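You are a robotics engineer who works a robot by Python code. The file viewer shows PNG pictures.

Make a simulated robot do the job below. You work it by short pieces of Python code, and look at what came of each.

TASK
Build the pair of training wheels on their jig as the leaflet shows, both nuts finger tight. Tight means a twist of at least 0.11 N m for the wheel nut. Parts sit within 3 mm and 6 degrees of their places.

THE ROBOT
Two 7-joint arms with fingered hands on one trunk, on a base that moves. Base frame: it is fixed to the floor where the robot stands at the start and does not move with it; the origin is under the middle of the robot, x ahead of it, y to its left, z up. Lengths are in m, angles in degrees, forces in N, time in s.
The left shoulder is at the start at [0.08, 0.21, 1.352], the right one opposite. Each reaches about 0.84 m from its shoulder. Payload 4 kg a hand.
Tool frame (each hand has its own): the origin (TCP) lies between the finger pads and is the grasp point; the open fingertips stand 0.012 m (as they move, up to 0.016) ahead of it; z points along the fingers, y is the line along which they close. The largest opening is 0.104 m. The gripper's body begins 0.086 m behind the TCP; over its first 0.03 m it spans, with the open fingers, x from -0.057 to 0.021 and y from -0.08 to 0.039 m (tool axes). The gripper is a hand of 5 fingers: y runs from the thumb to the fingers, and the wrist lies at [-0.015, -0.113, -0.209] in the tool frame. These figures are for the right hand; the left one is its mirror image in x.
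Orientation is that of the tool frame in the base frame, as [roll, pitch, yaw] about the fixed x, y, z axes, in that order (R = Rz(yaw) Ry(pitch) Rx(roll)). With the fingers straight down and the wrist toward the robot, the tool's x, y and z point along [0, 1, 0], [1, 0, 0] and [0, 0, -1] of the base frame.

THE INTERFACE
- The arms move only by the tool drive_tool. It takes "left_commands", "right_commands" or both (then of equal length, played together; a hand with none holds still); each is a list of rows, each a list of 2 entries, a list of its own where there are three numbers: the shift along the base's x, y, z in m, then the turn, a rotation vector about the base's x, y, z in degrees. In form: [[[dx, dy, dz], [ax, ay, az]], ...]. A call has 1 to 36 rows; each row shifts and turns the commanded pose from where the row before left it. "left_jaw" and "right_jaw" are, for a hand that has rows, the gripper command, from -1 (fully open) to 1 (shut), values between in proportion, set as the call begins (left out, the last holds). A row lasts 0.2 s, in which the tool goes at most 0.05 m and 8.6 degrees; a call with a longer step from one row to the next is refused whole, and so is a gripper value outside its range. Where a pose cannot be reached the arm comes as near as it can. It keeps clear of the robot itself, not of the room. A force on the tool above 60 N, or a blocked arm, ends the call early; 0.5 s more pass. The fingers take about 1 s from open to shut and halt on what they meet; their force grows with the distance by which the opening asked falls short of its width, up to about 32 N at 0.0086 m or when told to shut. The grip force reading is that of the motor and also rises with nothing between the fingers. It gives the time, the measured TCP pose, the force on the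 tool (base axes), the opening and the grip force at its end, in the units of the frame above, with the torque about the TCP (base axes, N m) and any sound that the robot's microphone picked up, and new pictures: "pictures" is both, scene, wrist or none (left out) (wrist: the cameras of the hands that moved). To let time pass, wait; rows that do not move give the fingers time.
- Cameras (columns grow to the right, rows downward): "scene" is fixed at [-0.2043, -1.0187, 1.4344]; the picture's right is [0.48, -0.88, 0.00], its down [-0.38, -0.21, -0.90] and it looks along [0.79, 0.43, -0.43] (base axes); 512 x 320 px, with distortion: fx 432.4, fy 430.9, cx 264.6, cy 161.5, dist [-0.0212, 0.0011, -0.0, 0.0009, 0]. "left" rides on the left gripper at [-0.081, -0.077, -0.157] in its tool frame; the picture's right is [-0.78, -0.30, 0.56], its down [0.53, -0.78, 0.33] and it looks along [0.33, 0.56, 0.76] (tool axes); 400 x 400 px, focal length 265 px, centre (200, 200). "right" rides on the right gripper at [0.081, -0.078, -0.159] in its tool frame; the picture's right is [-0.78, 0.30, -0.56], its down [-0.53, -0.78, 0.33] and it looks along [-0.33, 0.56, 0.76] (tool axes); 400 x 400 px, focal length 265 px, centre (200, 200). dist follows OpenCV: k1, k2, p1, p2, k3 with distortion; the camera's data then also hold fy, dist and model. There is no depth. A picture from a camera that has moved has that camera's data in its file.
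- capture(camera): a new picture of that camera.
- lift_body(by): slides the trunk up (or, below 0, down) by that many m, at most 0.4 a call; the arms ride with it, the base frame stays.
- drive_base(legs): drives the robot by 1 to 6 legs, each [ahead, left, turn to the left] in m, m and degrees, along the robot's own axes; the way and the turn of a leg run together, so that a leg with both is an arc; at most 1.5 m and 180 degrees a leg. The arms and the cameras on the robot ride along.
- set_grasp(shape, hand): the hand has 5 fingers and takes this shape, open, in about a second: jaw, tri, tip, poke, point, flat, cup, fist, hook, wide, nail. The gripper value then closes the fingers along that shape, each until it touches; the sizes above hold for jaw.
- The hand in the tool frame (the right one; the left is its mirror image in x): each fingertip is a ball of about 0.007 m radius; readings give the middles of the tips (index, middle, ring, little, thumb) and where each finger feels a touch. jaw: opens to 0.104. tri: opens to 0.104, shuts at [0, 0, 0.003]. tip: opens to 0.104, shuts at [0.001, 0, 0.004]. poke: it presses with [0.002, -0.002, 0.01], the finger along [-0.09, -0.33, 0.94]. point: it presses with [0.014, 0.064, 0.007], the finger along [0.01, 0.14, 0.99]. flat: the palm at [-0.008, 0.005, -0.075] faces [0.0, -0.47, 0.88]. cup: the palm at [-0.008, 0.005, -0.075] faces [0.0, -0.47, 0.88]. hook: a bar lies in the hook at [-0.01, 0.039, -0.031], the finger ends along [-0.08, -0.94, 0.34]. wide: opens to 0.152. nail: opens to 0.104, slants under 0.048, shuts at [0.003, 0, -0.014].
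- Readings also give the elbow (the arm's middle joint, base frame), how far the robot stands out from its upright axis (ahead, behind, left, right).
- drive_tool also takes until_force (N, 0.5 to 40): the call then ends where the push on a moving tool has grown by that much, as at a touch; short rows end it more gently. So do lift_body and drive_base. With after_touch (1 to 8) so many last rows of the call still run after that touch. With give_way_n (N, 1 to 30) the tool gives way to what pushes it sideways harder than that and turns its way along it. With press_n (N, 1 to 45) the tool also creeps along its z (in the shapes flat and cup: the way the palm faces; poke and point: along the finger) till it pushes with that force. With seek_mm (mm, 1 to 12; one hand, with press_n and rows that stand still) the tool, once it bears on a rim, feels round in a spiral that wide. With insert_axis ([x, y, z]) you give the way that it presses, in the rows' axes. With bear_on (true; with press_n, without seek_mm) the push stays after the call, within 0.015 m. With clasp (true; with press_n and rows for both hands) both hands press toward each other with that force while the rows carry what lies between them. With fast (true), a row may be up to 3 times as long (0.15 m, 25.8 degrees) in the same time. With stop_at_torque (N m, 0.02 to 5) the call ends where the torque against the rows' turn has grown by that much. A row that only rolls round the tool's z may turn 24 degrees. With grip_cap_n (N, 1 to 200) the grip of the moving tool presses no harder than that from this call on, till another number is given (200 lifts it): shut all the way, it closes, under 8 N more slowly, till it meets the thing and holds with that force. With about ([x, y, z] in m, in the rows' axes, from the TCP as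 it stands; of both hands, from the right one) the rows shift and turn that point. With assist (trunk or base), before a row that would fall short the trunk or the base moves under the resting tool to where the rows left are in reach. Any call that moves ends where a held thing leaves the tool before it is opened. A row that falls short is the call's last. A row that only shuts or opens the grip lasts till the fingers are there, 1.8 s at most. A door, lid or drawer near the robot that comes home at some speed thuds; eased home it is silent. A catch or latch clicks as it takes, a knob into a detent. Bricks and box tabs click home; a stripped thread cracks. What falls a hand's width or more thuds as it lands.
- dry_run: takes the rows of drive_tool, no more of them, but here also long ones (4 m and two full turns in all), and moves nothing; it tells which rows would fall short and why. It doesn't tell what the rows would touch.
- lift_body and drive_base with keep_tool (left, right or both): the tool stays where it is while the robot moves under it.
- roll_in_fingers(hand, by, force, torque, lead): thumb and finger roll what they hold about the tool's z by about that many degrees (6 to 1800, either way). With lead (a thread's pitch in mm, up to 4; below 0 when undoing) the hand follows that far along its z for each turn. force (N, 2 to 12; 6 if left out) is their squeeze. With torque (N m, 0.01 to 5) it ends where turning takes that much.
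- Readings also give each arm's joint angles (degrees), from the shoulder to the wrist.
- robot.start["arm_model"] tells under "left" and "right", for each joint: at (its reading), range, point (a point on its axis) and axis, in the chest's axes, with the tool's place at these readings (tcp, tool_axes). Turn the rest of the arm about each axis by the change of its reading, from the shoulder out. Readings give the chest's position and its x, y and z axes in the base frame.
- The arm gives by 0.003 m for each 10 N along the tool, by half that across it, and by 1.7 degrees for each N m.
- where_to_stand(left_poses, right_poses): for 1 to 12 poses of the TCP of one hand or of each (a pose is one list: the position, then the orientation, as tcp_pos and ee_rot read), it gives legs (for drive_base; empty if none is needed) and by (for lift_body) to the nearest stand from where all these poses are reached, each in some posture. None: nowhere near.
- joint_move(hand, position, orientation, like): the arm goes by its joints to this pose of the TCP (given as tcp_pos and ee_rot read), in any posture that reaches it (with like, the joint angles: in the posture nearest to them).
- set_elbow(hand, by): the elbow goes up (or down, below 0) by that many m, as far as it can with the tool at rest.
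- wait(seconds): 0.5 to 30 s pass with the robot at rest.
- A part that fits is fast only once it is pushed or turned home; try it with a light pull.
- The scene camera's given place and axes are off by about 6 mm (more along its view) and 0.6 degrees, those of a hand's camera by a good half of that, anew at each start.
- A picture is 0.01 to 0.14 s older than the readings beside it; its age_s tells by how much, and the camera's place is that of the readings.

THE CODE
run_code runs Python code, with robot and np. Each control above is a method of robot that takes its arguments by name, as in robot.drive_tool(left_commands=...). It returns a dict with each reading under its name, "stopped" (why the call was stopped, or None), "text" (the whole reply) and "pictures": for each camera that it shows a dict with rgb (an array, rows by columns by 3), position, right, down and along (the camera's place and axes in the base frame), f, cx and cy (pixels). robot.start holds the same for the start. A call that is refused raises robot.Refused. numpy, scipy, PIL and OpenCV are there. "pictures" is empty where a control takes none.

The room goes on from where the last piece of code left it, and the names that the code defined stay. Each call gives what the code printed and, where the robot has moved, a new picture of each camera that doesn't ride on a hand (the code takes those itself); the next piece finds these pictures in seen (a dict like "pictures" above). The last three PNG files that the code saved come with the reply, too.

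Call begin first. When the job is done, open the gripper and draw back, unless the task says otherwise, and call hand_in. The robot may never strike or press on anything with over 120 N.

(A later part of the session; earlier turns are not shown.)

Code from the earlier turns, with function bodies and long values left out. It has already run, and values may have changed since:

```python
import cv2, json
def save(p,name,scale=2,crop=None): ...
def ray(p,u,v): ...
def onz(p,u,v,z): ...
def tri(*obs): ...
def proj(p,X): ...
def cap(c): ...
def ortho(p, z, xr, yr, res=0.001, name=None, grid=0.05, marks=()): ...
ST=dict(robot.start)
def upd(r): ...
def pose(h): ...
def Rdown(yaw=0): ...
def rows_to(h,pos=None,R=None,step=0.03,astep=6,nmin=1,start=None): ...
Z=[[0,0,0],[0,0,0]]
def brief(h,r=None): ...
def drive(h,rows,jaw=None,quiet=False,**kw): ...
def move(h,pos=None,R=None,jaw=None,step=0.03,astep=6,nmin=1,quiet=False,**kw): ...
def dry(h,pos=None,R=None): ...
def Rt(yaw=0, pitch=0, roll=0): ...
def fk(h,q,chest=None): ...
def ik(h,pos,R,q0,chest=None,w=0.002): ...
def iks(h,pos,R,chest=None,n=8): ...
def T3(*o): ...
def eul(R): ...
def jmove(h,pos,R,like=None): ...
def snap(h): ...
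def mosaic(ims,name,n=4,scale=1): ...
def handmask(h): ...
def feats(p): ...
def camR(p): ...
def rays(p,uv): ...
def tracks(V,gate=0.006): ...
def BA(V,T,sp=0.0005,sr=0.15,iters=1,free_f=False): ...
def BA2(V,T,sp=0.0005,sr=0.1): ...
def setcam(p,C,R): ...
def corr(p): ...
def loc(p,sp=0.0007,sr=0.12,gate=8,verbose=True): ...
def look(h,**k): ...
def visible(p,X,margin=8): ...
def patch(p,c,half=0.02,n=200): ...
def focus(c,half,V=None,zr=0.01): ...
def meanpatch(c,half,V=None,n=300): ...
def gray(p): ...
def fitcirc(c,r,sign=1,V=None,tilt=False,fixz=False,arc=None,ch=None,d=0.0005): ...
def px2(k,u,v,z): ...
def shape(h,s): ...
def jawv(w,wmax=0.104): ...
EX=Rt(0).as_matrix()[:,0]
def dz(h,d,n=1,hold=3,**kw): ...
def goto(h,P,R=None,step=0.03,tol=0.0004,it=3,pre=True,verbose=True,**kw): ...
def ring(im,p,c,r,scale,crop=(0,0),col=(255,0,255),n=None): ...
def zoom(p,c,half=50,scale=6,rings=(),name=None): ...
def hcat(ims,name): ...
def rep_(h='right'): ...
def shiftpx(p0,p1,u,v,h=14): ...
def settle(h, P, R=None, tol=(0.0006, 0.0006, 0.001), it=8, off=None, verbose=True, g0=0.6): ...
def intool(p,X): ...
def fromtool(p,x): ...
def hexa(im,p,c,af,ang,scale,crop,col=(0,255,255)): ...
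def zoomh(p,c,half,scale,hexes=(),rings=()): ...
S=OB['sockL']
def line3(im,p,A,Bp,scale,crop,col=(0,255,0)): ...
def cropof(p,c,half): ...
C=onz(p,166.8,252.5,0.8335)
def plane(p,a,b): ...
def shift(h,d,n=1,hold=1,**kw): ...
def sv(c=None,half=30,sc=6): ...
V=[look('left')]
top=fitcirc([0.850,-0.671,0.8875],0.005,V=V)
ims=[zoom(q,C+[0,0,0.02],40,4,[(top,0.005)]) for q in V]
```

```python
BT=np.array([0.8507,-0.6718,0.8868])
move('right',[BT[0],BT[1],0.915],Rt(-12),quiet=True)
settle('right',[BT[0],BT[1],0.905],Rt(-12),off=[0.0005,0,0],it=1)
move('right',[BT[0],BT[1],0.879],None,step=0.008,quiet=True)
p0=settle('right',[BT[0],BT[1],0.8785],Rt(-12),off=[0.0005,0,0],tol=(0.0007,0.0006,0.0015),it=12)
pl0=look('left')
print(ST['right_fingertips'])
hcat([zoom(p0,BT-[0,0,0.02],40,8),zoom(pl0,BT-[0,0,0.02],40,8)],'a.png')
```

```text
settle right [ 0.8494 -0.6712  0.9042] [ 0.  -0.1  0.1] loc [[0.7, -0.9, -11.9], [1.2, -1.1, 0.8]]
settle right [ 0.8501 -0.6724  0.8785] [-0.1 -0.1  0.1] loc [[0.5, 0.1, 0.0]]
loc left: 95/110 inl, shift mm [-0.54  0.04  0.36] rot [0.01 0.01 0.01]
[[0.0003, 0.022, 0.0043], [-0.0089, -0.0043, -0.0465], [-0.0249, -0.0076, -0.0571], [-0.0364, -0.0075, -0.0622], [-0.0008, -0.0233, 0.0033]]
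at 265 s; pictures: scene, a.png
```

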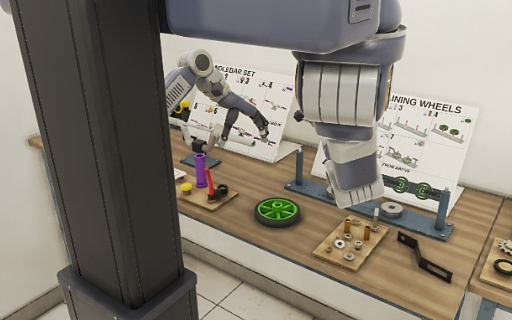

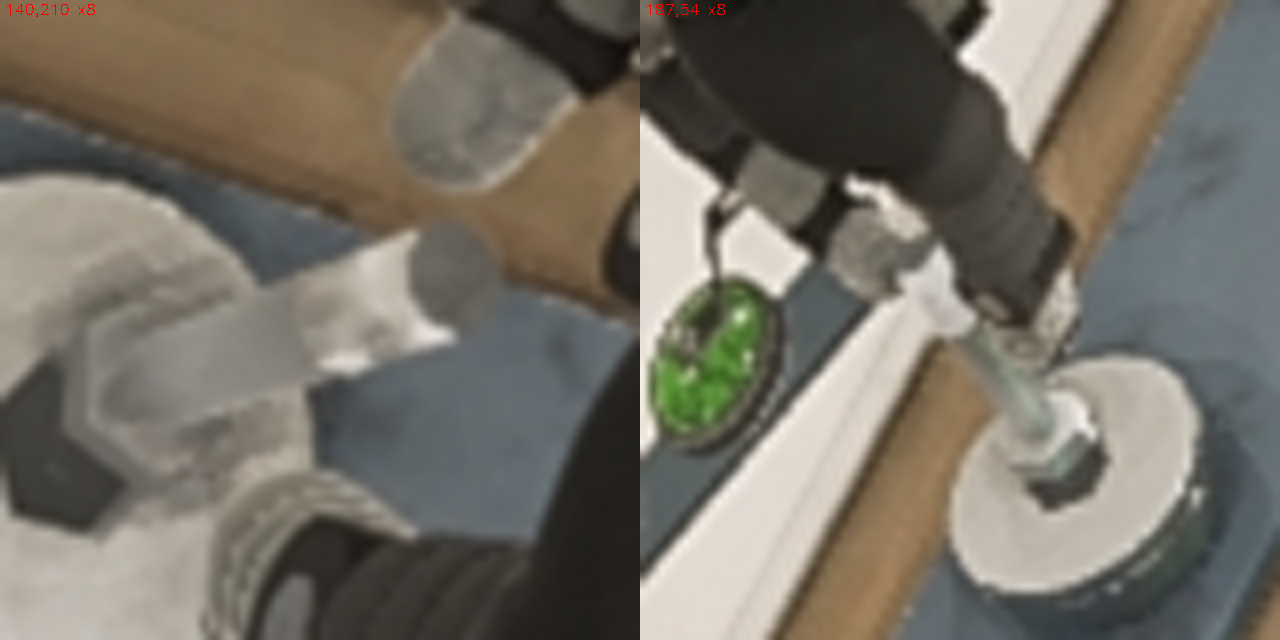

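```python
def touch(r,h='right'): return [l for l in r['text'].split('\n') if l.startswith(h+'_touch')]
def gst(r,h='right'): print('  t',ST['t'],'open',ST[h+'_opening'],'grip',ST[h+'_finger_force'],'tips',ST[h+'_fingertips'][0],ST[h+'_fingertips'][4],touch(r,h),[l for l in r['text'].split('\n') if l.startswith(h+'_mean')])
r=drive('right',[Z]*4,jaw=1,grip_cap_n=7,quiet=True);gst(r)
ims=[]
for k in range(3):
    r=upd(robot.wait(seconds=1.5));gst(r);p1=look('right',verbose=False);ims.append(zoom(p1,(180,250),40,6))
hcat(ims,'a.png')
```

```text
t 267.6 open 0.0056 grip 3.4 tips [0.0013, 0.0099, 0.0041] [-0.0001, -0.0111, 0.0025] ['right_touch: [[0.0024, 0.0042, 0.004], -, -, -, [0.0011, -0.0052, 0.0032]]'] ['right_mean force: [0.19, -0.14, 0.02]']
  t 269.1 open 0.0057 grip 2.9 tips [0.0013, 0.0099, 0.0041] [-0.0001, -0.0111, 0.0025] ['right_touch: [[0.0019, 0.0047, 0.0045], -, -, -, [0.001, -0.0048, 0.0027]]'] ['right_mean force: [0.04, -0.04, 0.16]']
  t 270.6 open 0.0057 grip 3.0 tips [0.0013, 0.0099, 0.0041] [-0.0001, -0.0111, 0.0025] ['right_touch: [[0.0017, 0.004, 0.0045], -, -, -, [0.0009, -0.0047, 0.0029]]'] ['right_mean force: [0.0, -0.27, 0.19]']
  t 272.1 open 0.0057 grip 2.9 tips [0.0013, 0.0099, 0.0041] [-0.0001, -0.0111, 0.0025] ['right_touch: [[0.0032, 0.0044, 0.0042], -, -, -, [0.0004, -0.0051, 0.0029]]'] ['right_mean force: [-0.05, -0.21, 0.0]']
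at 272 s; pictures: scene, a.png
```

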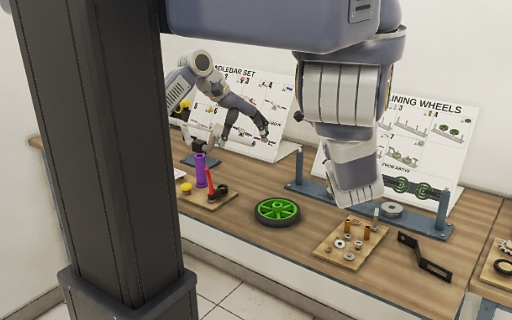

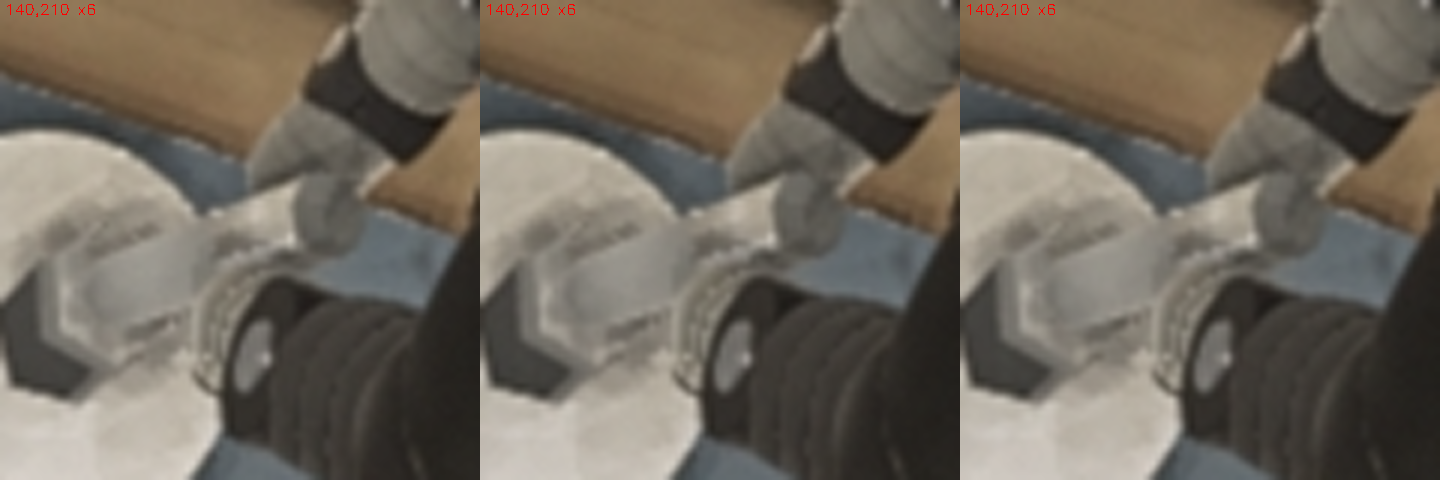

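```python
hb=intool(p1,[BT[0],BT[1],0.8335]);print(hb)
r=shift('right',[0,0,0.005],3,1,quiet=True);gst(r);pa=look('right',verbose=False)
p=settle('right',S+[0,0,0.007+0.004],Rt(11),off=hb,it=2,tol=(0.0007,0.0007,0.0015));r=upd(robot.wait(seconds=0.5));gst(r)
pl=look('left');Hd=fromtool(p,hb)
hcat([zoom(p1,(165,255),30,6),zoom(pa,(165,255),30,6),zoom(p,(165,255),30,6)]+[zoomh(q,Hd,30,6,[(Hd,0.017,83.5),(S,0.018,83.5,(255,0,0))]) for q in [p]],'a.png')
hcat([zoom(pl,Hd,25,10),zoomh(pl,Hd,25,10,[(Hd,0.017,83.5),(S,0.018,83.5,(255,0,0))])],'b.png')
```

```text
[0.0006 0.0006 0.0447]
  t 273.2 open 0.0057 grip 3.6 tips [0.0013, 0.0099, 0.0041] [-0.0001, -0.0111, 0.0025] ['right_touch: [[0.002, 0.0045, 0.0041], -, -, -, [0.0009, -0.0051, 0.0028]]'] []
settle right [ 0.8448 -0.6674  0.8821] [0.3 0.  0.1] loc [[-7.3, 4.7, -0.6], [0.5, 1.3, -0.5], [-0.6, 1.2, 0.1]]
  t 276.6 open 0.0041 grip 3.2 tips [0.0013, 0.0099, 0.0041] [0.0012, -0.0112, 0.0031] ['right_touch: [[0.0022, 0.004, 0.0041], -, -, -, [0.0023, -0.0045, 0.0032]]'] ['right_mean force: [-0.21, 0.19, -0.51]']
loc left: 126/141 inl, shift mm [-0.54  0.04  0.54] rot [0.01 0.02 0.01]
at 277 s; pictures: scene, a.png, b.png
```

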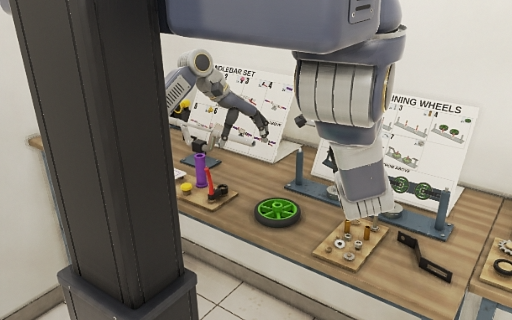

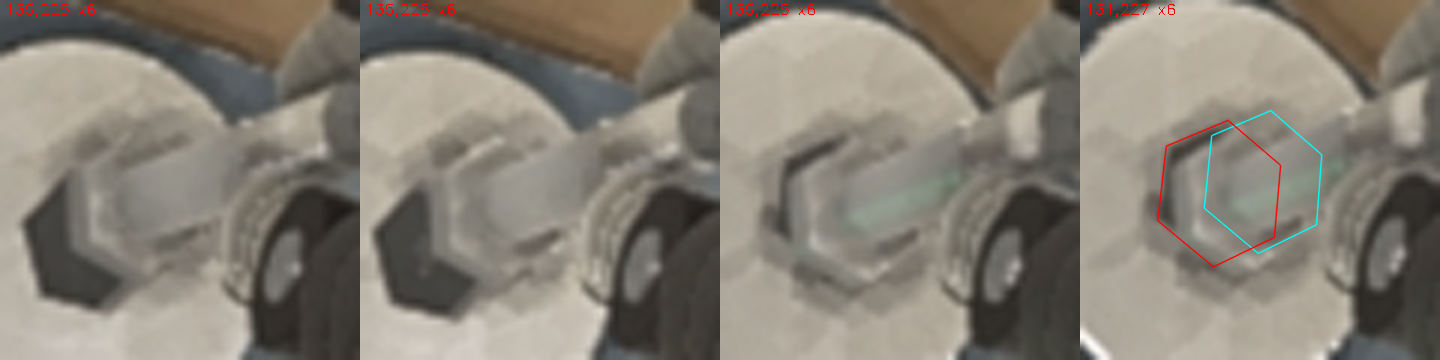

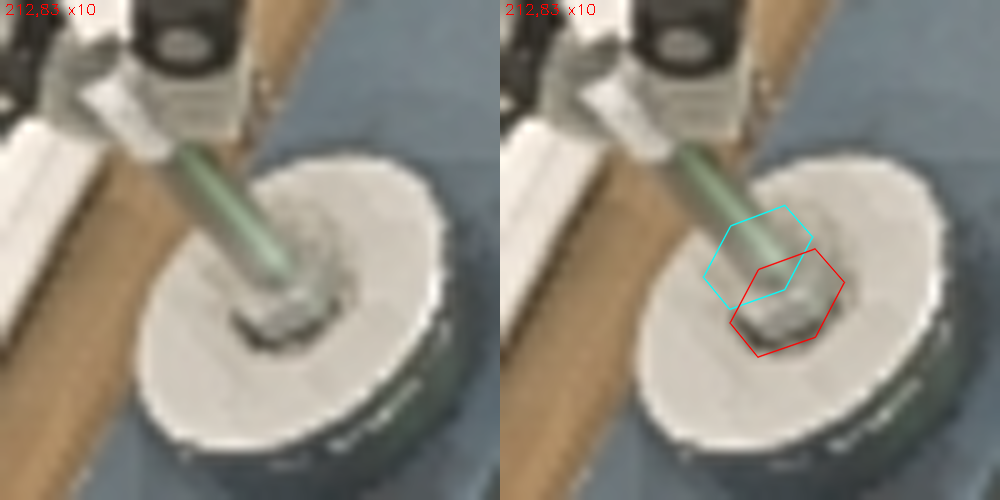

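```python
r=drive('right',[Z]*2,jaw=1,grip_cap_n=14,quiet=True);gst(r)
p=look('right');pl=look('left')
ims=[]
for q in [p,pl]:
    ims.append(zoom(q,S+[0,0,0.01],20,9));ims.append(zoomh(q,S+[0,0,0.01],20,9,[(S+[0,0,0.007],0.017,83.5),(S,0.018,83.5,(255,0,0))]))
hcat(ims,'a.png')
```

```text
t 277.4 open 0.0048 grip 6.7 tips [0.0013, 0.0099, 0.0041] [0.0009, -0.0099, 0.003] ['right_touch: [[0.0019, 0.0046, 0.0045], -, -, -, [0.0026, -0.0049, 0.003]]'] ['right_mean force: [0.39, -0.11, -0.56]']
loc right: 72/101 inl, shift mm [-0.42  0.34  0.51] rot [-0.04 -0.06  0.04]
loc left: 115/131 inl, shift mm [-0.37  0.11  0.34] rot [ 0.01  0.   -0.01]
at 277 s; pictures: scene, a.png
```

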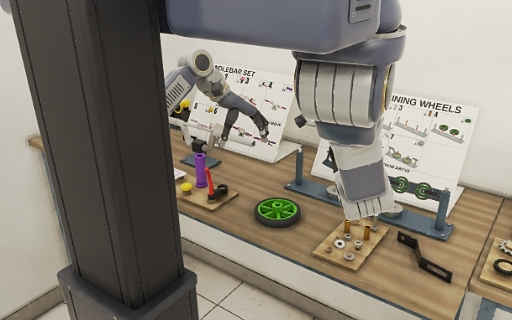

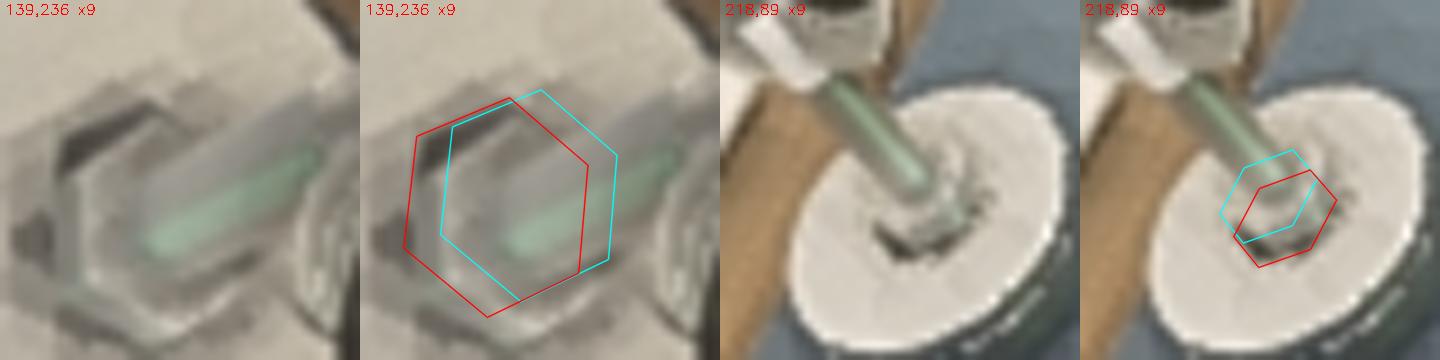

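```python
def zp(crop,sc,u,v): return crop[0]+(u+.5)/sc-.5,crop[1]+(v+.5)/sc-.5
X,e=tri((p,*zp((139,236),9,163,230)),(pl,*zp((218,89),9,197,184)));print(X,e,X-S)
X=onz(p,*zp((139,236),9,163,230),0.8335);print(X-S,intool(p,X))
hb=intool(p,X)
Pc,Rc=p['tcpc'];Rn=Rt(2);Pn=S+[0,0,0.007+0.0015]-Rn.apply(hb)
rows=[[[0,0,0.0015],[0,0,0]]]+rows_to('right',Pn,Rn,start=(Pc+[0,0,0.0015],Rc),step=0.003,astep=4)+[Z]
r=drive('right',rows,quiet=True);gst(r)
def vb(S,zz=0.007,name='a.png'):
    p=look('right');pl=look('left');ims=[]
    for q in [p,pl]:
        ims.append(zoom(q,S+[0,0,0.01],20,9));ims.append(zoomh(q,S+[0,0,0.01],20,9,[(S+[0,0,zz],0.017,83.5),(S,0.018,83.5,(255,0,0))]))
    hcat(ims,name);return p,pl
p,pl=vb(S,0.0085);print(fromtool(p,hb)-S)
```

```text
[ 0.8396 -0.6649  0.8387] [9.223259970078924e-05, 9.223259970098666e-05] [-0.0052  0.0009  0.0123]
[-0.0033 -0.001   0.007 ] [ 0.0014 -0.0031  0.0488]
  t 278.7 open 0.0048 grip 6.4 tips [0.0013, 0.0099, 0.0041] [0.0009, -0.0099, 0.003] ['right_touch: [[0.0022, 0.0036, 0.0035], -, -, -, [0.0029, -0.005, 0.0033]]'] []
loc right: 59/98 inl, shift mm [ 0.47 -0.61 -0.74] rot [0.01 0.03 0.08]
loc left: 111/126 inl, shift mm [-0.5   0.09  0.41] rot [0.01 0.02 0.01]
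[0.     0.0009 0.0082]
at 279 s; pictures: scene, a.png
```

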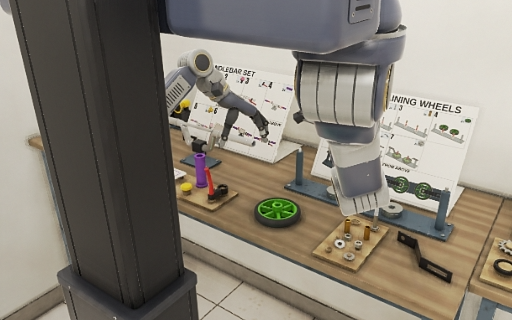

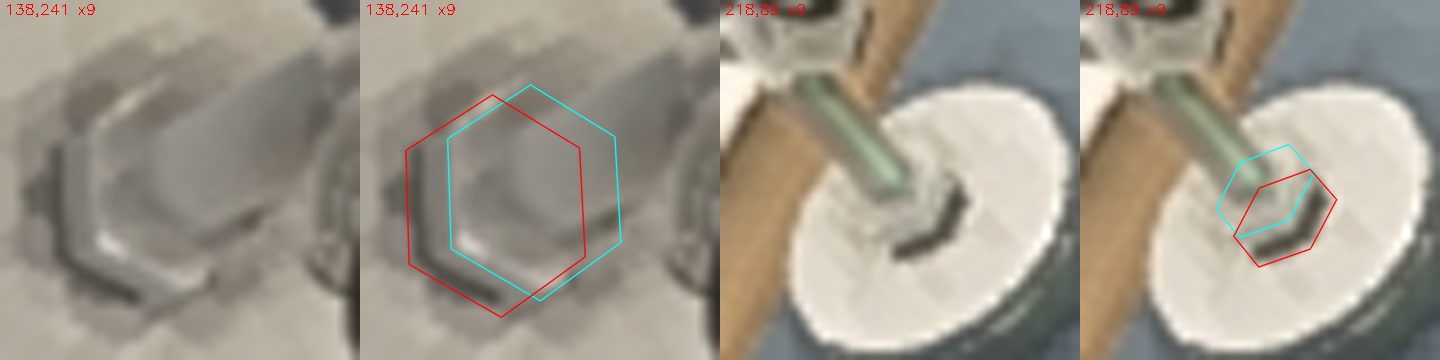

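```python
r=drive('right',[[[-0.0002,0,-0.001],[0,0,0]]]*3+[[[0,0,-0.001],[0,0,0]]]*9,until_force=2);gst(r)
p,pl=vb(S,0.0);print(fromtool(p,hb)-S)
```

```text
right t=281.0 pos [ 0.847  -0.6671  0.877 ] rot [-179.8, -0.1, 85.4] F [0.1, 0.0, -0.2] M [0.0, -0.03, -0.01] open 0.0037 grip 8.1 STOP: stopped in row 9 (right hand): the force on the tool changed by as much as was asked; the commanded pose now lies on the row's line, as far along as the tool got
   > right_touch: [[0.0027, 0.0025, 0.0042], -, -, -, [0.0026, -0.0049, 0.0026]]
   > right joints allow a turn about the tool's z of: [60.0, -90.0]
   > stopped in row 9 (right hand): the force on the tool changed by as much as was asked; the commanded pose now lies on the row's line, as far along as the tool got
  t 281.0 open 0.0037 grip 8.1 tips [0.0014, 0.0076, 0.0046] [-0.0003, -0.0099, 0.0038] ['right_touch: [[0.0027, 0.0025, 0.0042], -, -, -, [0.0026, -0.0049, 0.0026]]'] []
loc right: 55/96 inl, shift mm [-0.22 -0.62 -0.36] rot [-0.01  0.   -0.  ]
loc left: 109/126 inl, shift mm [-0.44  0.17  0.35] rot [-0.    0.01 -0.01]
[-0.0012 -0.0002  0.0014]
at 281 s; pictures: scene, a.png
```

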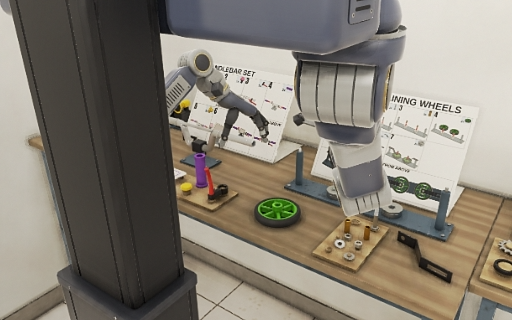

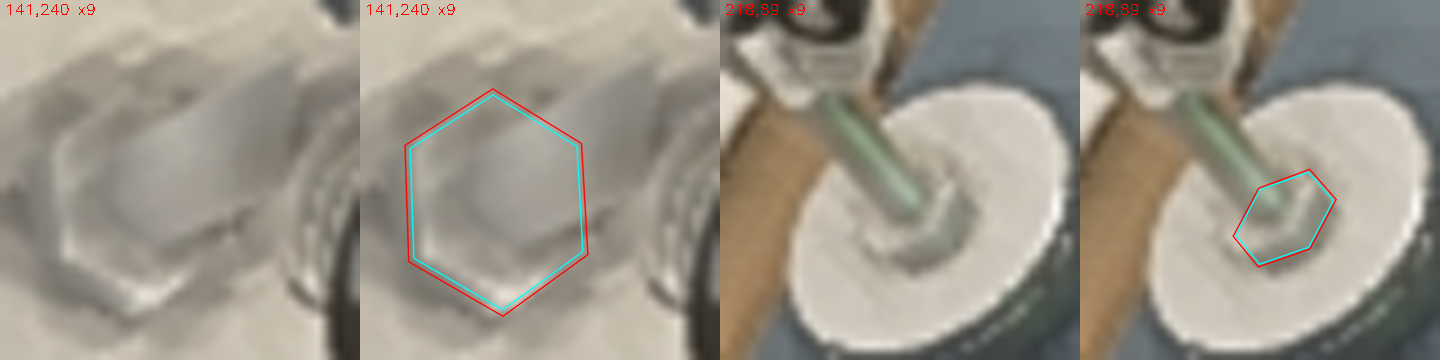

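```python
X,e=tri((p,*zp((141,240),9,146,207)),(pl,*zp((218,89),9,186,209)));print(X,e,X-S,intool(p,X))
ims=[]
for q in [p,pl]:
    ims.append(zoom(q,S+[0,0,0.01],20,9));ims.append(zoomh(q,S+[0,0,0.01],20,9,[(X,0.017,83.5),(X-[0,0,0.007],0.017,83.5,(0,255,0))]))
hcat(ims,'a.png');hcat([zoom(p,S+[0,0,0.03],50,6),zoom(pl,S+[0,0,0.03],50,6)],'b.png')
```

```text
[ 0.8422 -0.6627  0.8352] [0.0008218474750429911, 0.0008218474750430644] [-0.0026  0.0031  0.0087] [ 0.0046 -0.0048  0.0415]
at 281 s; pictures: a.png, b.png
```

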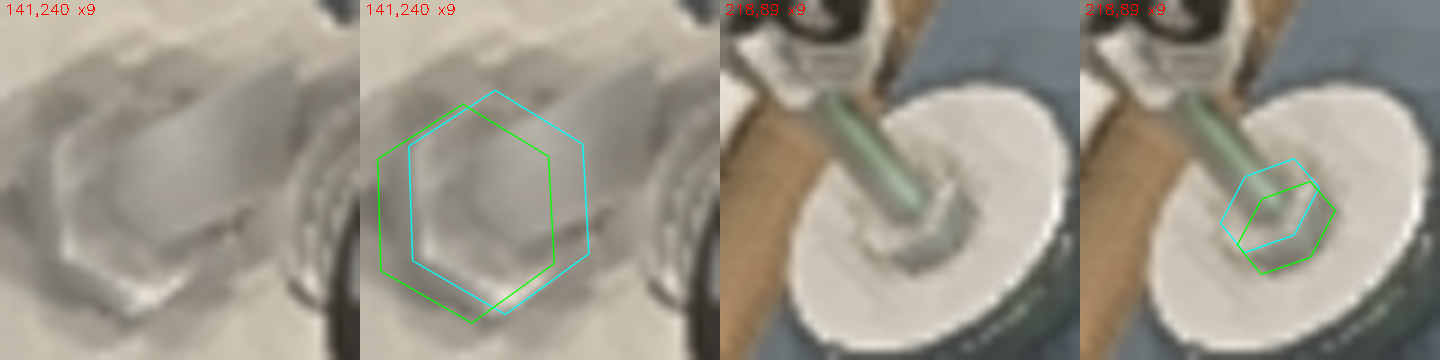

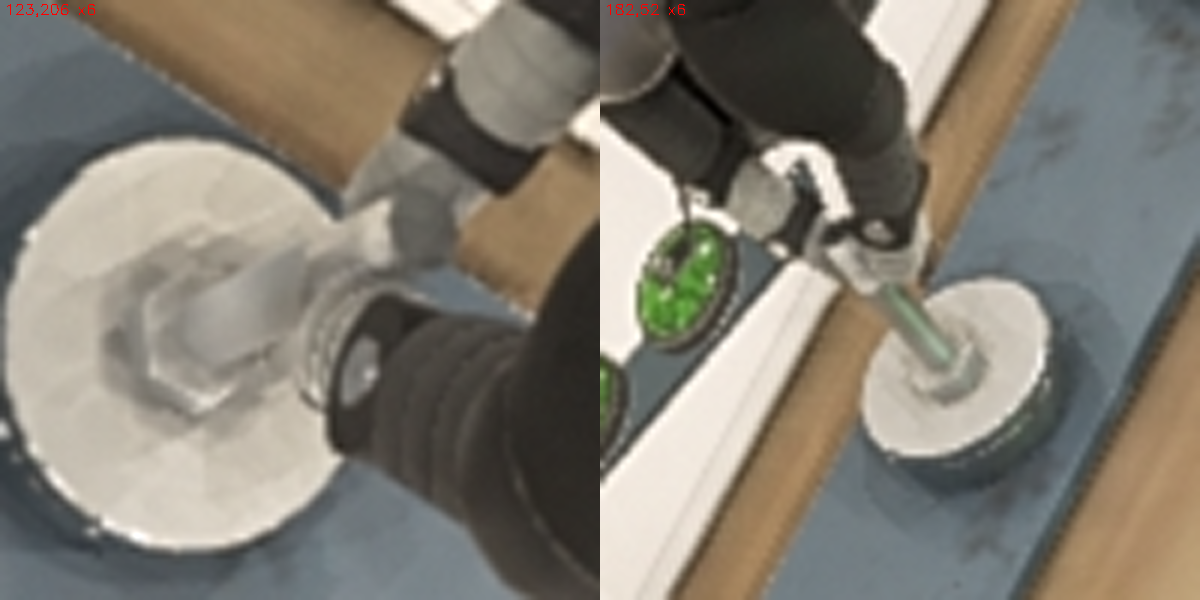

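```python
r=drive('right',[[[0,0,0.0012],[0,0,0]],[[0.0012,-0.0013,0],[0,0,0]],[[0.0012,-0.0013,0],[0,0,0]],Z],quiet=True);gst(r)
p,pl=vb(S,0.008);print(p['tcpc'][0])
```

```text
t 282.1 open 0.0019 grip 6.0 tips [0.0015, 0.0082, 0.0043] [-0.0002, -0.011, 0.0035] ['right_touch: [[0.0022, 0.004, 0.0042], -, -, -, [0.0017, -0.005, 0.0048]]'] []
loc right: 52/88 inl, shift mm [-0.46  0.17  0.41] rot [-0.05 -0.    0.06]
loc left: 107/125 inl, shift mm [-0.38  0.18  0.38] rot [-0.    0.01 -0.01]
[ 0.8487 -0.6711  0.8794]
at 282 s; pictures: scene, a.png
```

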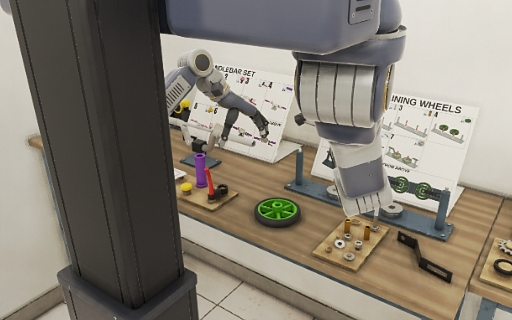

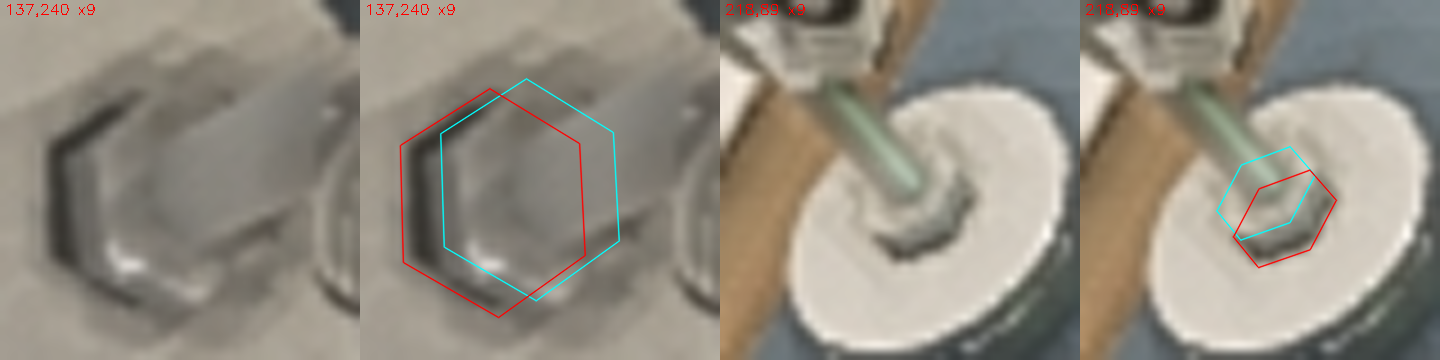

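```python
r=drive('right',[[[0,0,-0.001],[0,0,0]]]*4+[[[-0.0005,0.0005,-0.0008],[0,0,0]]]*5,until_force=2.5);gst(r)
p,pl=vb(S,0.0);print(p['tcpc'][0])
```

```text
right t=283.5 pos [ 0.8498 -0.6693  0.8765] rot [-179.8, -0.1, 85.4] F [-0.1, -1.4, -0.3] M [0.01, 0.0, -0.02] open 0.0032 grip 7.9 STOP: stopped in row 4 (right hand): the force on the tool changed by as much as was asked; the commanded pose now lies on the row's line, as far along as the tool got
   > right_touch: [[0.002, 0.004, 0.0034], -, -, -, [0.0018, -0.0047, 0.0035]]
   > right joints allow a turn about the tool's z of: [60.0, -90.0]
   > stopped in row 4 (right hand): the force on the tool changed by as much as was asked; the commanded pose now lies on the row's line, as far along as the tool got
  t 283.5 open 0.0032 grip 7.9 tips [0.0015, 0.0082, 0.0043] [-0.0002, -0.0099, 0.0029] ['right_touch: [[0.002, 0.004, 0.0034], -, -, -, [0.0018, -0.0047, 0.0035]]'] []
loc right: 52/93 inl, shift mm [ 0.22  0.34 -0.13] rot [ 0.11 -0.04 -0.02]
loc left: 117/134 inl, shift mm [-0.4   0.03  0.42] rot [ 0.01  0.02 -0.  ]
[ 0.8501 -0.6687  0.8763]
at 283 s; pictures: scene, a.png
```

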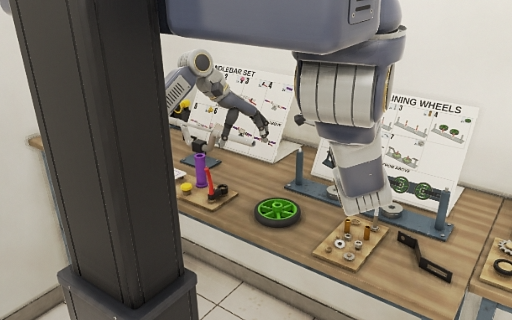

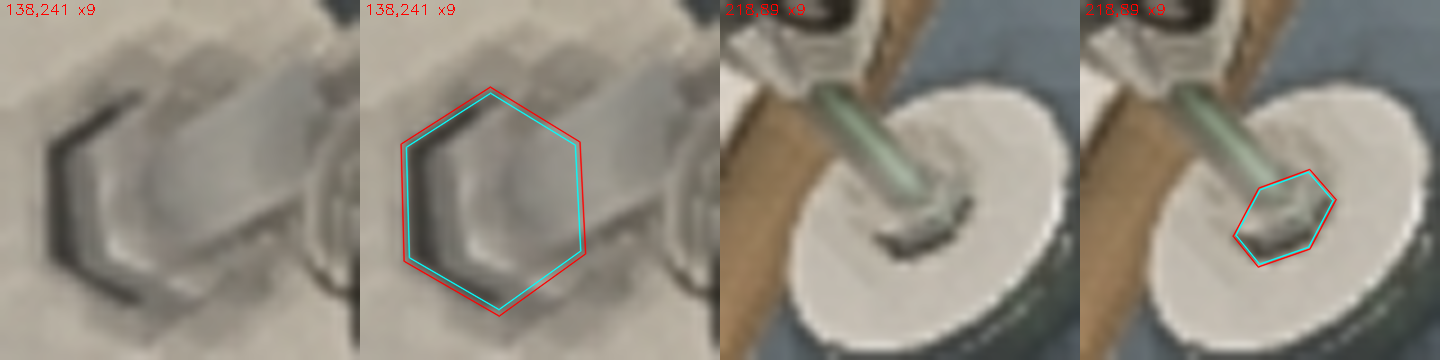

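```python
r=drive('right',[[[-0.0008,0.0005,-0.0002],[0,0,0]]]*3+[Z]*2,quiet=True);gst(r)
p,pl=vb(S,0.0);print(p['tcpc'][0])
```

```text
t 284.5 open 0.0039 grip 5.6 tips [0.0015, 0.0082, 0.0043] [0.0009, -0.0092, 0.003] ['right_touch: [[0.0021, 0.0038, 0.004], -, -, -, [0.0029, -0.0049, 0.0036]]'] ['right_mean force: [0.39, -0.4, 0.85]']
loc right: 61/98 inl, shift mm [-0.17  0.08  0.11] rot [-0.03 -0.09 -0.01]
loc left: 109/126 inl, shift mm [-0.48  0.08  0.41] rot [0.   0.01 0.  ]
[ 0.8458 -0.6682  0.8784]
at 285 s; pictures: scene, a.png
```

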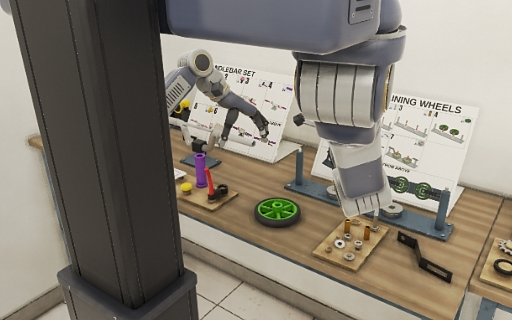

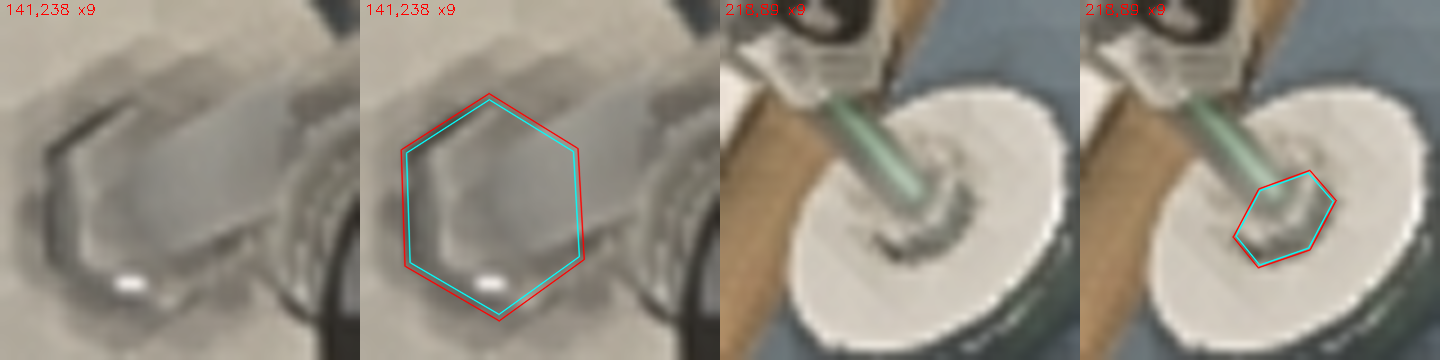

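```python
r=drive('right',[Z]*5,press_n=3,seek_mm=2.5);gst(r)
p,pl=vb(S,0.0);print(p['tcpc'][0])
```

```text
right t=288.2 pos [ 0.8453 -0.6655  0.87  ] rot [-179.8, -0.1, 85.4] F [0.1, -0.5, 0.1] M [0.0, 0.02, 0.02] open 0.0000 grip 10.4 STOP: stopped in row 5 (right hand): the held thing left the tool; the commanded pose is now the measured one
   > left_mean force: [0.09, 0.0, -0.05]
   > right_mean force: [0.2, -0.35, 0.64]
   > right joints allow a turn about the tool's z of: [50.0, -80.0]
   > the right tool went since the first touch: [-0.0013, 0.0015, -0.0003]
   > stopped in row 5 (right hand): the held thing left the tool; the commanded pose is now the measured one
  t 288.2 open 0.0 grip 10.4 tips [0.0013, 0.0053, 0.0037] [-0.0005, -0.0074, 0.0036] [] ['right_mean force: [0.2, -0.35, 0.64]']
loc right: 52/86 inl, shift mm [-0.03 -0.59 -0.26] rot [-0.03  0.01 -0.04]
loc left: 107/127 inl, shift mm [-0.43  0.28  0.37] rot [-0.    0.01 -0.01]
[ 0.8452 -0.6662  0.8698]
at 288 s; pictures: scene, a.png
```

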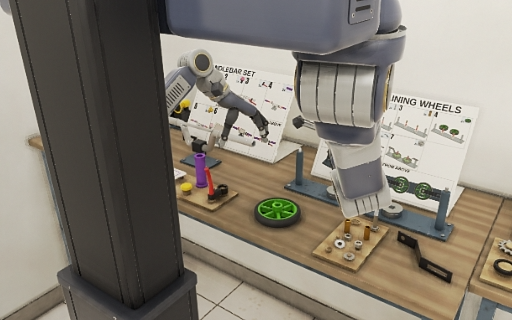

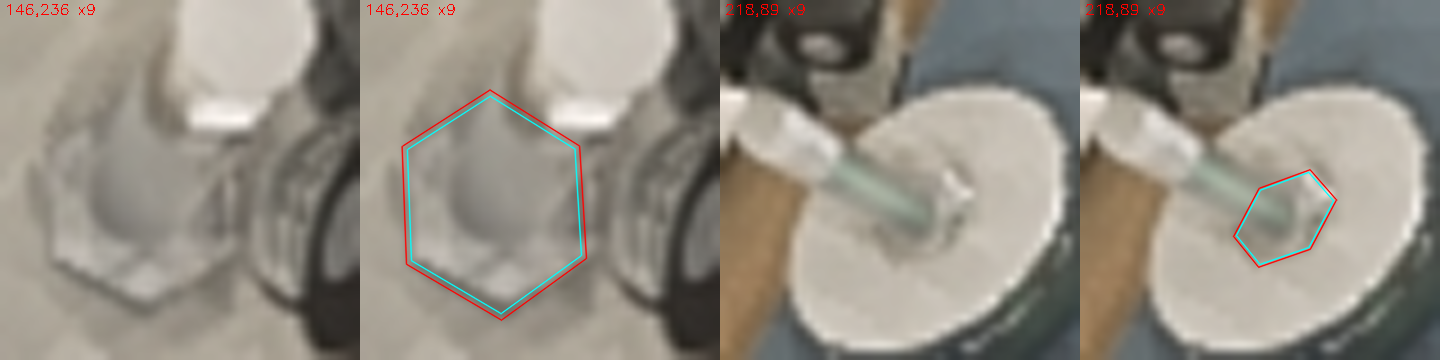

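```python
upd(robot.wait(seconds=0.5))
p=look('right');pl=look('left')
hcat([zoom(p,S+[0,0,0.03],45,7),zoom(pl,S+[0,0,0.03],45,7)],'b.png')
```

```text
loc right: 59/100 inl, shift mm [ 0.03 -0.65 -0.48] rot [-0.05 -0.05 -0.05]
loc left: 107/122 inl, shift mm [-0.51  0.19  0.33] rot [ 0.  0. -0.]
at 289 s; pictures: scene, b.png
```

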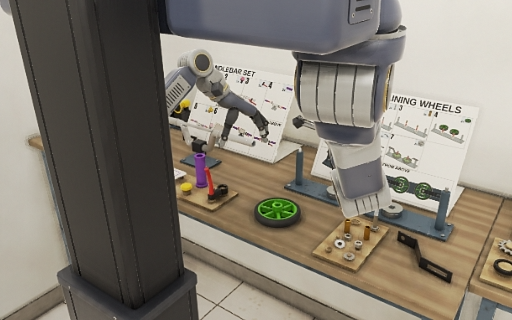

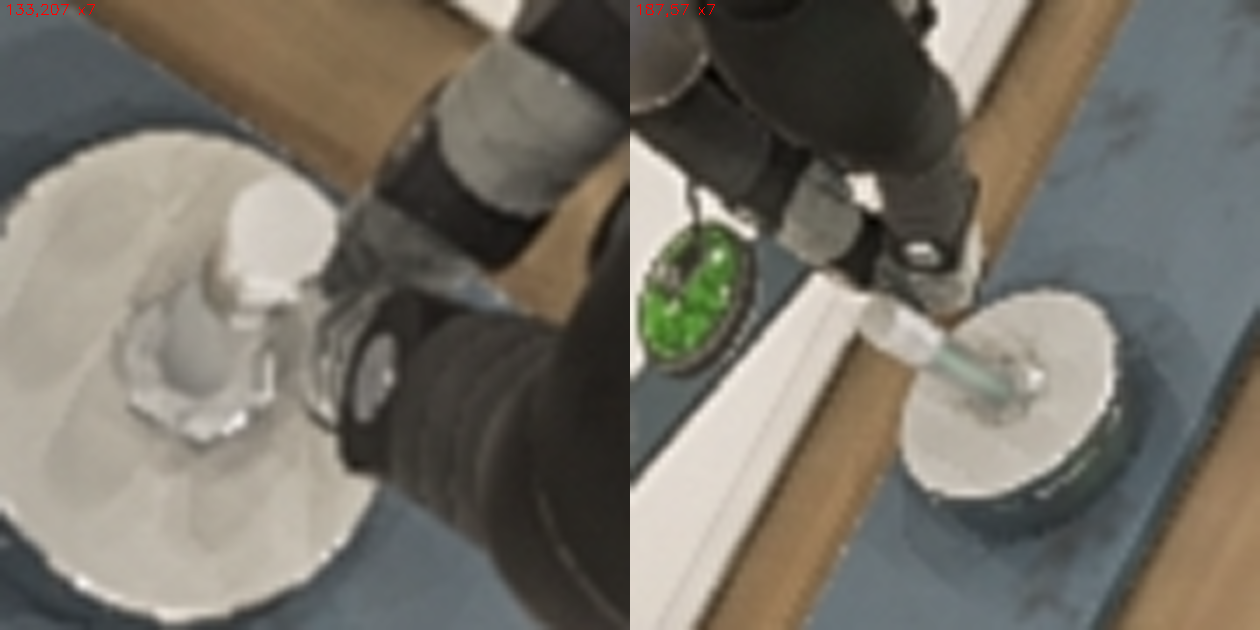

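```python
ims=[]
for k in range(3):
    shift('right',-0.006*EX,5,1,quiet=True);p=look('right',verbose=False);ims.append(zoom(p,S+[0,0,0.03],40,6,[(S+[0,0,0.054],0.005)]))
pl=look('left');hcat(ims,'a.png');hcat([zoom(pl,S+[0,0,0.03],40,6,[(S+[0,0,0.054],0.005)])],'b.png')
```

```text
loc left: 121/138 inl, shift mm [-0.67  0.02  0.37] rot [-0.01  0.    0.02]
at 293 s; pictures: scene, a.png, b.png
```

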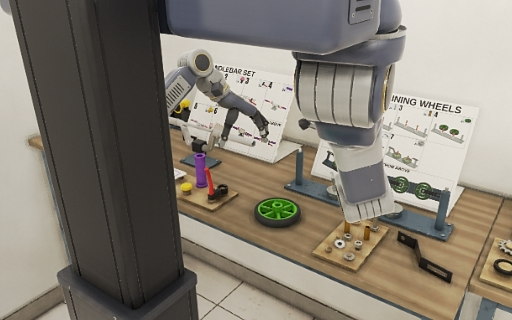

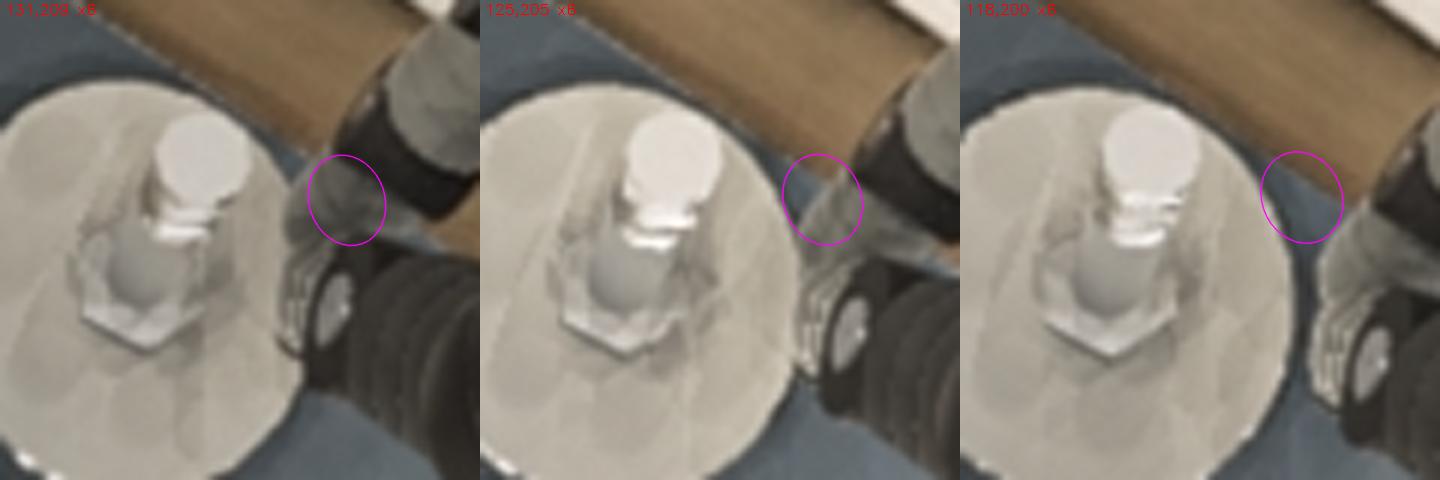

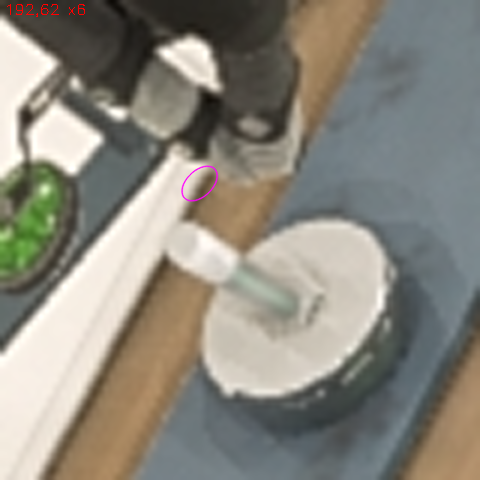

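```python
Xt,e=tri((p,*zp((118,200),6,1151-960,152)),(pl,*zp((192,62),6,183,240)));print(Xt,e,Xt-S)
Xh,e=tri((p,*zp((118,200),6,1111-960,282)),(pl,*zp((192,62),6,290,305)));print(Xh,e,Xh-S)
print(np.linalg.norm(Xt-Xh))
```

```text
[ 0.8407 -0.6481  0.8821] [0.00018931922294462624, 0.00018931922294459792] [-0.0041  0.0177  0.0556]
[ 0.846  -0.6665  0.8263] [0.00042889949167273893, 0.0004288994916727558] [ 0.0012 -0.0006 -0.0002]
0.05902164021415505
at 293 s; pictures: none, as the robot has not moved
```

```python
u=(Xt-S)*[1,1,0];u/=np.linalg.norm(u)
P=pose('right')[0]
move('right',[P[0],P[1],0.91],None,quiet=True)
St=S+0.035*u
move('right',[St[0],St[1],0.91],Rt(15),quiet=True)
move('right',[St[0],St[1],0.8765],Rt(15),step=0.01,quiet=True)
p=settle('right',[St[0],St[1],0.876],Rt(15),it=2,tol=(0.001,0.001,0.0015))
ims=[]
for d,n in [(0.012,6),(0.006,6),(0.005,6)]:
    r=shift('right',-d*u,n,2,quiet=True);gst(r);p=look('right',verbose=False);pl=look('left',verbose=False);print(p['tcpc'][0]-S)
    ims.append(zoom(pl,S+[0,0,0.03],40,6,[(S+[0,0,0.054],0.005)]))
hcat(ims,'a.png');zoom(p,S+[0,0,0.03],50,6,[(S+[0,0,0.054],0.005)],name='b.png');
```

```text
settle right [ 0.8376 -0.6312  0.876 ] [-0.1  0.3 -0.1] loc [[-2.1, -0.0, -0.6], [-0.6, -0.6, 0.0]]
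  t 299.8 open 0.0 grip 13.4 tips [0.0028, 0.0027, 0.0035] [0.0001, -0.0068, 0.0012] [] ['right_mean force: [-0.04, -0.15, 0.55]']
[-0.0058  0.0252  0.0479]
  t 301.5 open 0.0 grip 13.5 tips [0.0028, 0.0027, 0.0035] [0.0001, -0.0068, 0.0012] [] ['right_mean force: [-0.37, 0.49, 0.68]']
[-0.0046  0.0168  0.0499]
  t 303.3 open 0.0 grip 14.4 tips [0.0028, 0.0027, 0.0035] [0.0001, -0.0068, 0.0012] [] ['right_mean force: [0.32, 0.17, 0.07]']
[-0.0019  0.0117  0.0499]
at 303 s; pictures: scene, a.png, b.png
```

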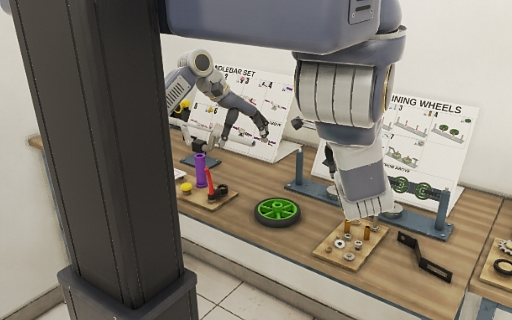

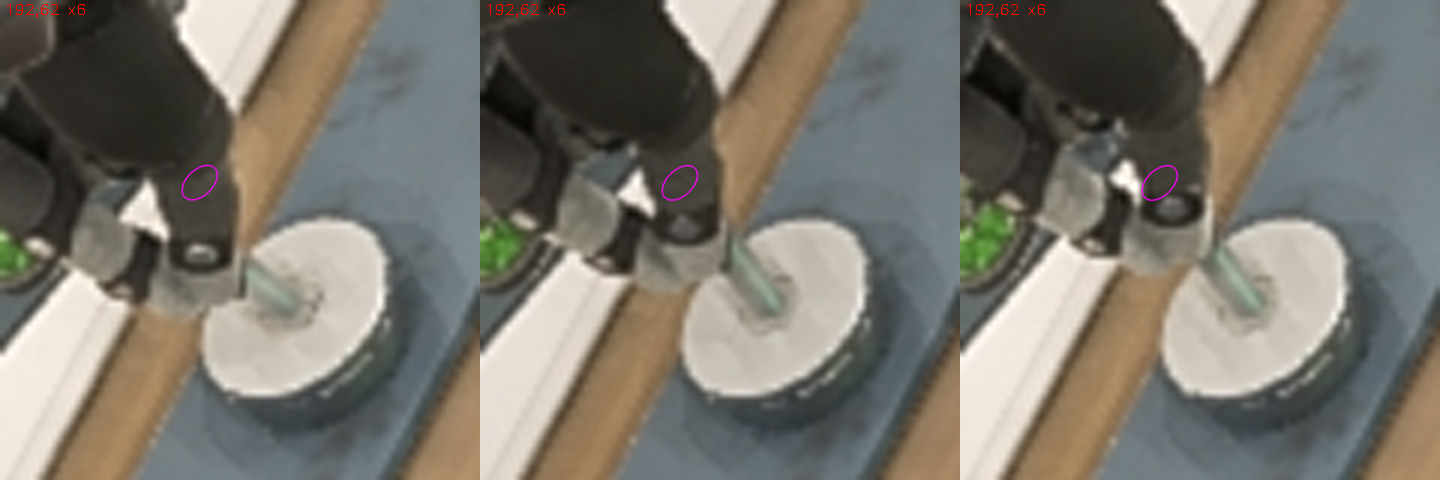

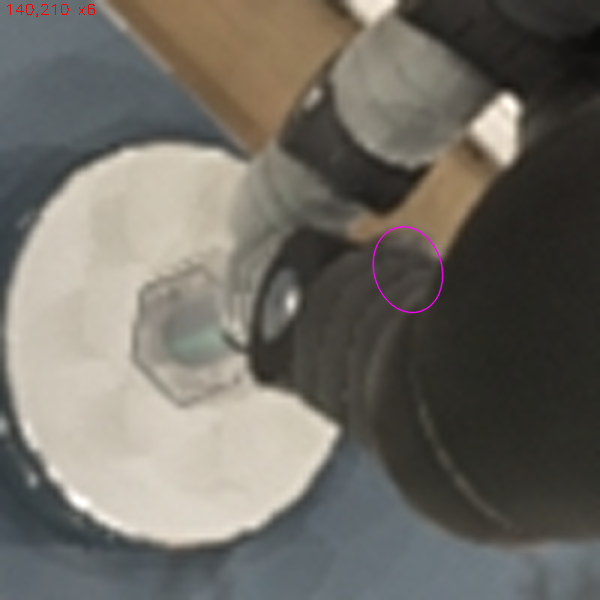

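```python
shift('right',0.012*u,4,0,quiet=True);shift('right',[0,0,0.04],3,0,quiet=True)
drive('right',[Z],jaw=jawv(0.03),quiet=True)
V=[look('left')]
for P,y in [([0.80,-0.70,0.94],0),([0.83,-0.72,0.93],-20),([0.80,-0.66,0.93],-10)]:
    move('right',P,Rt(y),quiet=True);V.append(look('right'))
top=fitcirc(S+[0,0,0.054],0.005,V=V);print(top-S)
hcat([zoom(q,S+[0,0,0.02],40,4,[(top,0.005)]) for q in V],'a.png')
for b in [-0.005,-0.005,0.01,-0.002,0.002]:
    r=upd(robot.lift_body(by=b));p=look('right',verbose=False,sp=0.002,sr=0.3);print(b,p['tcpc'][0],ST['right_tcp_pos'],ST['right_joint angles'],ST['t'])
```

```text
loc left: 121/137 inl, shift mm [-0.51 -0.03  0.29] rot [ 0.02 -0.    0.01]
loc right: 181/218 inl, shift mm [-0.33 -0.53  0.09] rot [ 0.01 -0.02 -0.03]
loc right: 181/237 inl, shift mm [-0.39 -0.36  0.4 ] rot [0.2  0.1  0.14]
loc right: 138/183 inl, shift mm [-0.4   0.79  0.05] rot [-0.1  -0.07  0.01]
circle [ 0.8446 -0.6656  0.8805] dia 10.6 score 0.27 4 
[-0.0002  0.0003  0.0541]
-0.005 [ 0.8008 -0.6601  0.9238] [0.8002, -0.6599, 0.9238] [-16.5, 38.1, -28.6, 69.9, -11.7, -81.3, 53.4] 311.1
-0.005 [ 0.7995 -0.6606  0.9191] [0.7996, -0.6599, 0.9186] [-16.5, 38.0, -28.5, 69.9, -11.8, -81.2, 53.3] 311.7
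0.01 [ 0.8015 -0.6607  0.9269] [0.8005, -0.6608, 0.9274] [-16.6, 38.1, -28.4, 70.3, -11.8, -81.6, 53.1] 312.5
-0.002 [ 0.802  -0.6594  0.9276] [0.801, -0.6601, 0.9274] [-16.6, 38.1, -28.4, 70.0, -11.8, -81.4, 53.2] 313.0
0.002 [ 0.7993 -0.6595  0.9288] [0.7999, -0.6595, 0.9283] [-16.6, 38.1, -28.3, 70.3, -11.8, -81.7, 53.1] 313.7
at 314 s; pictures: scene, a.png
```

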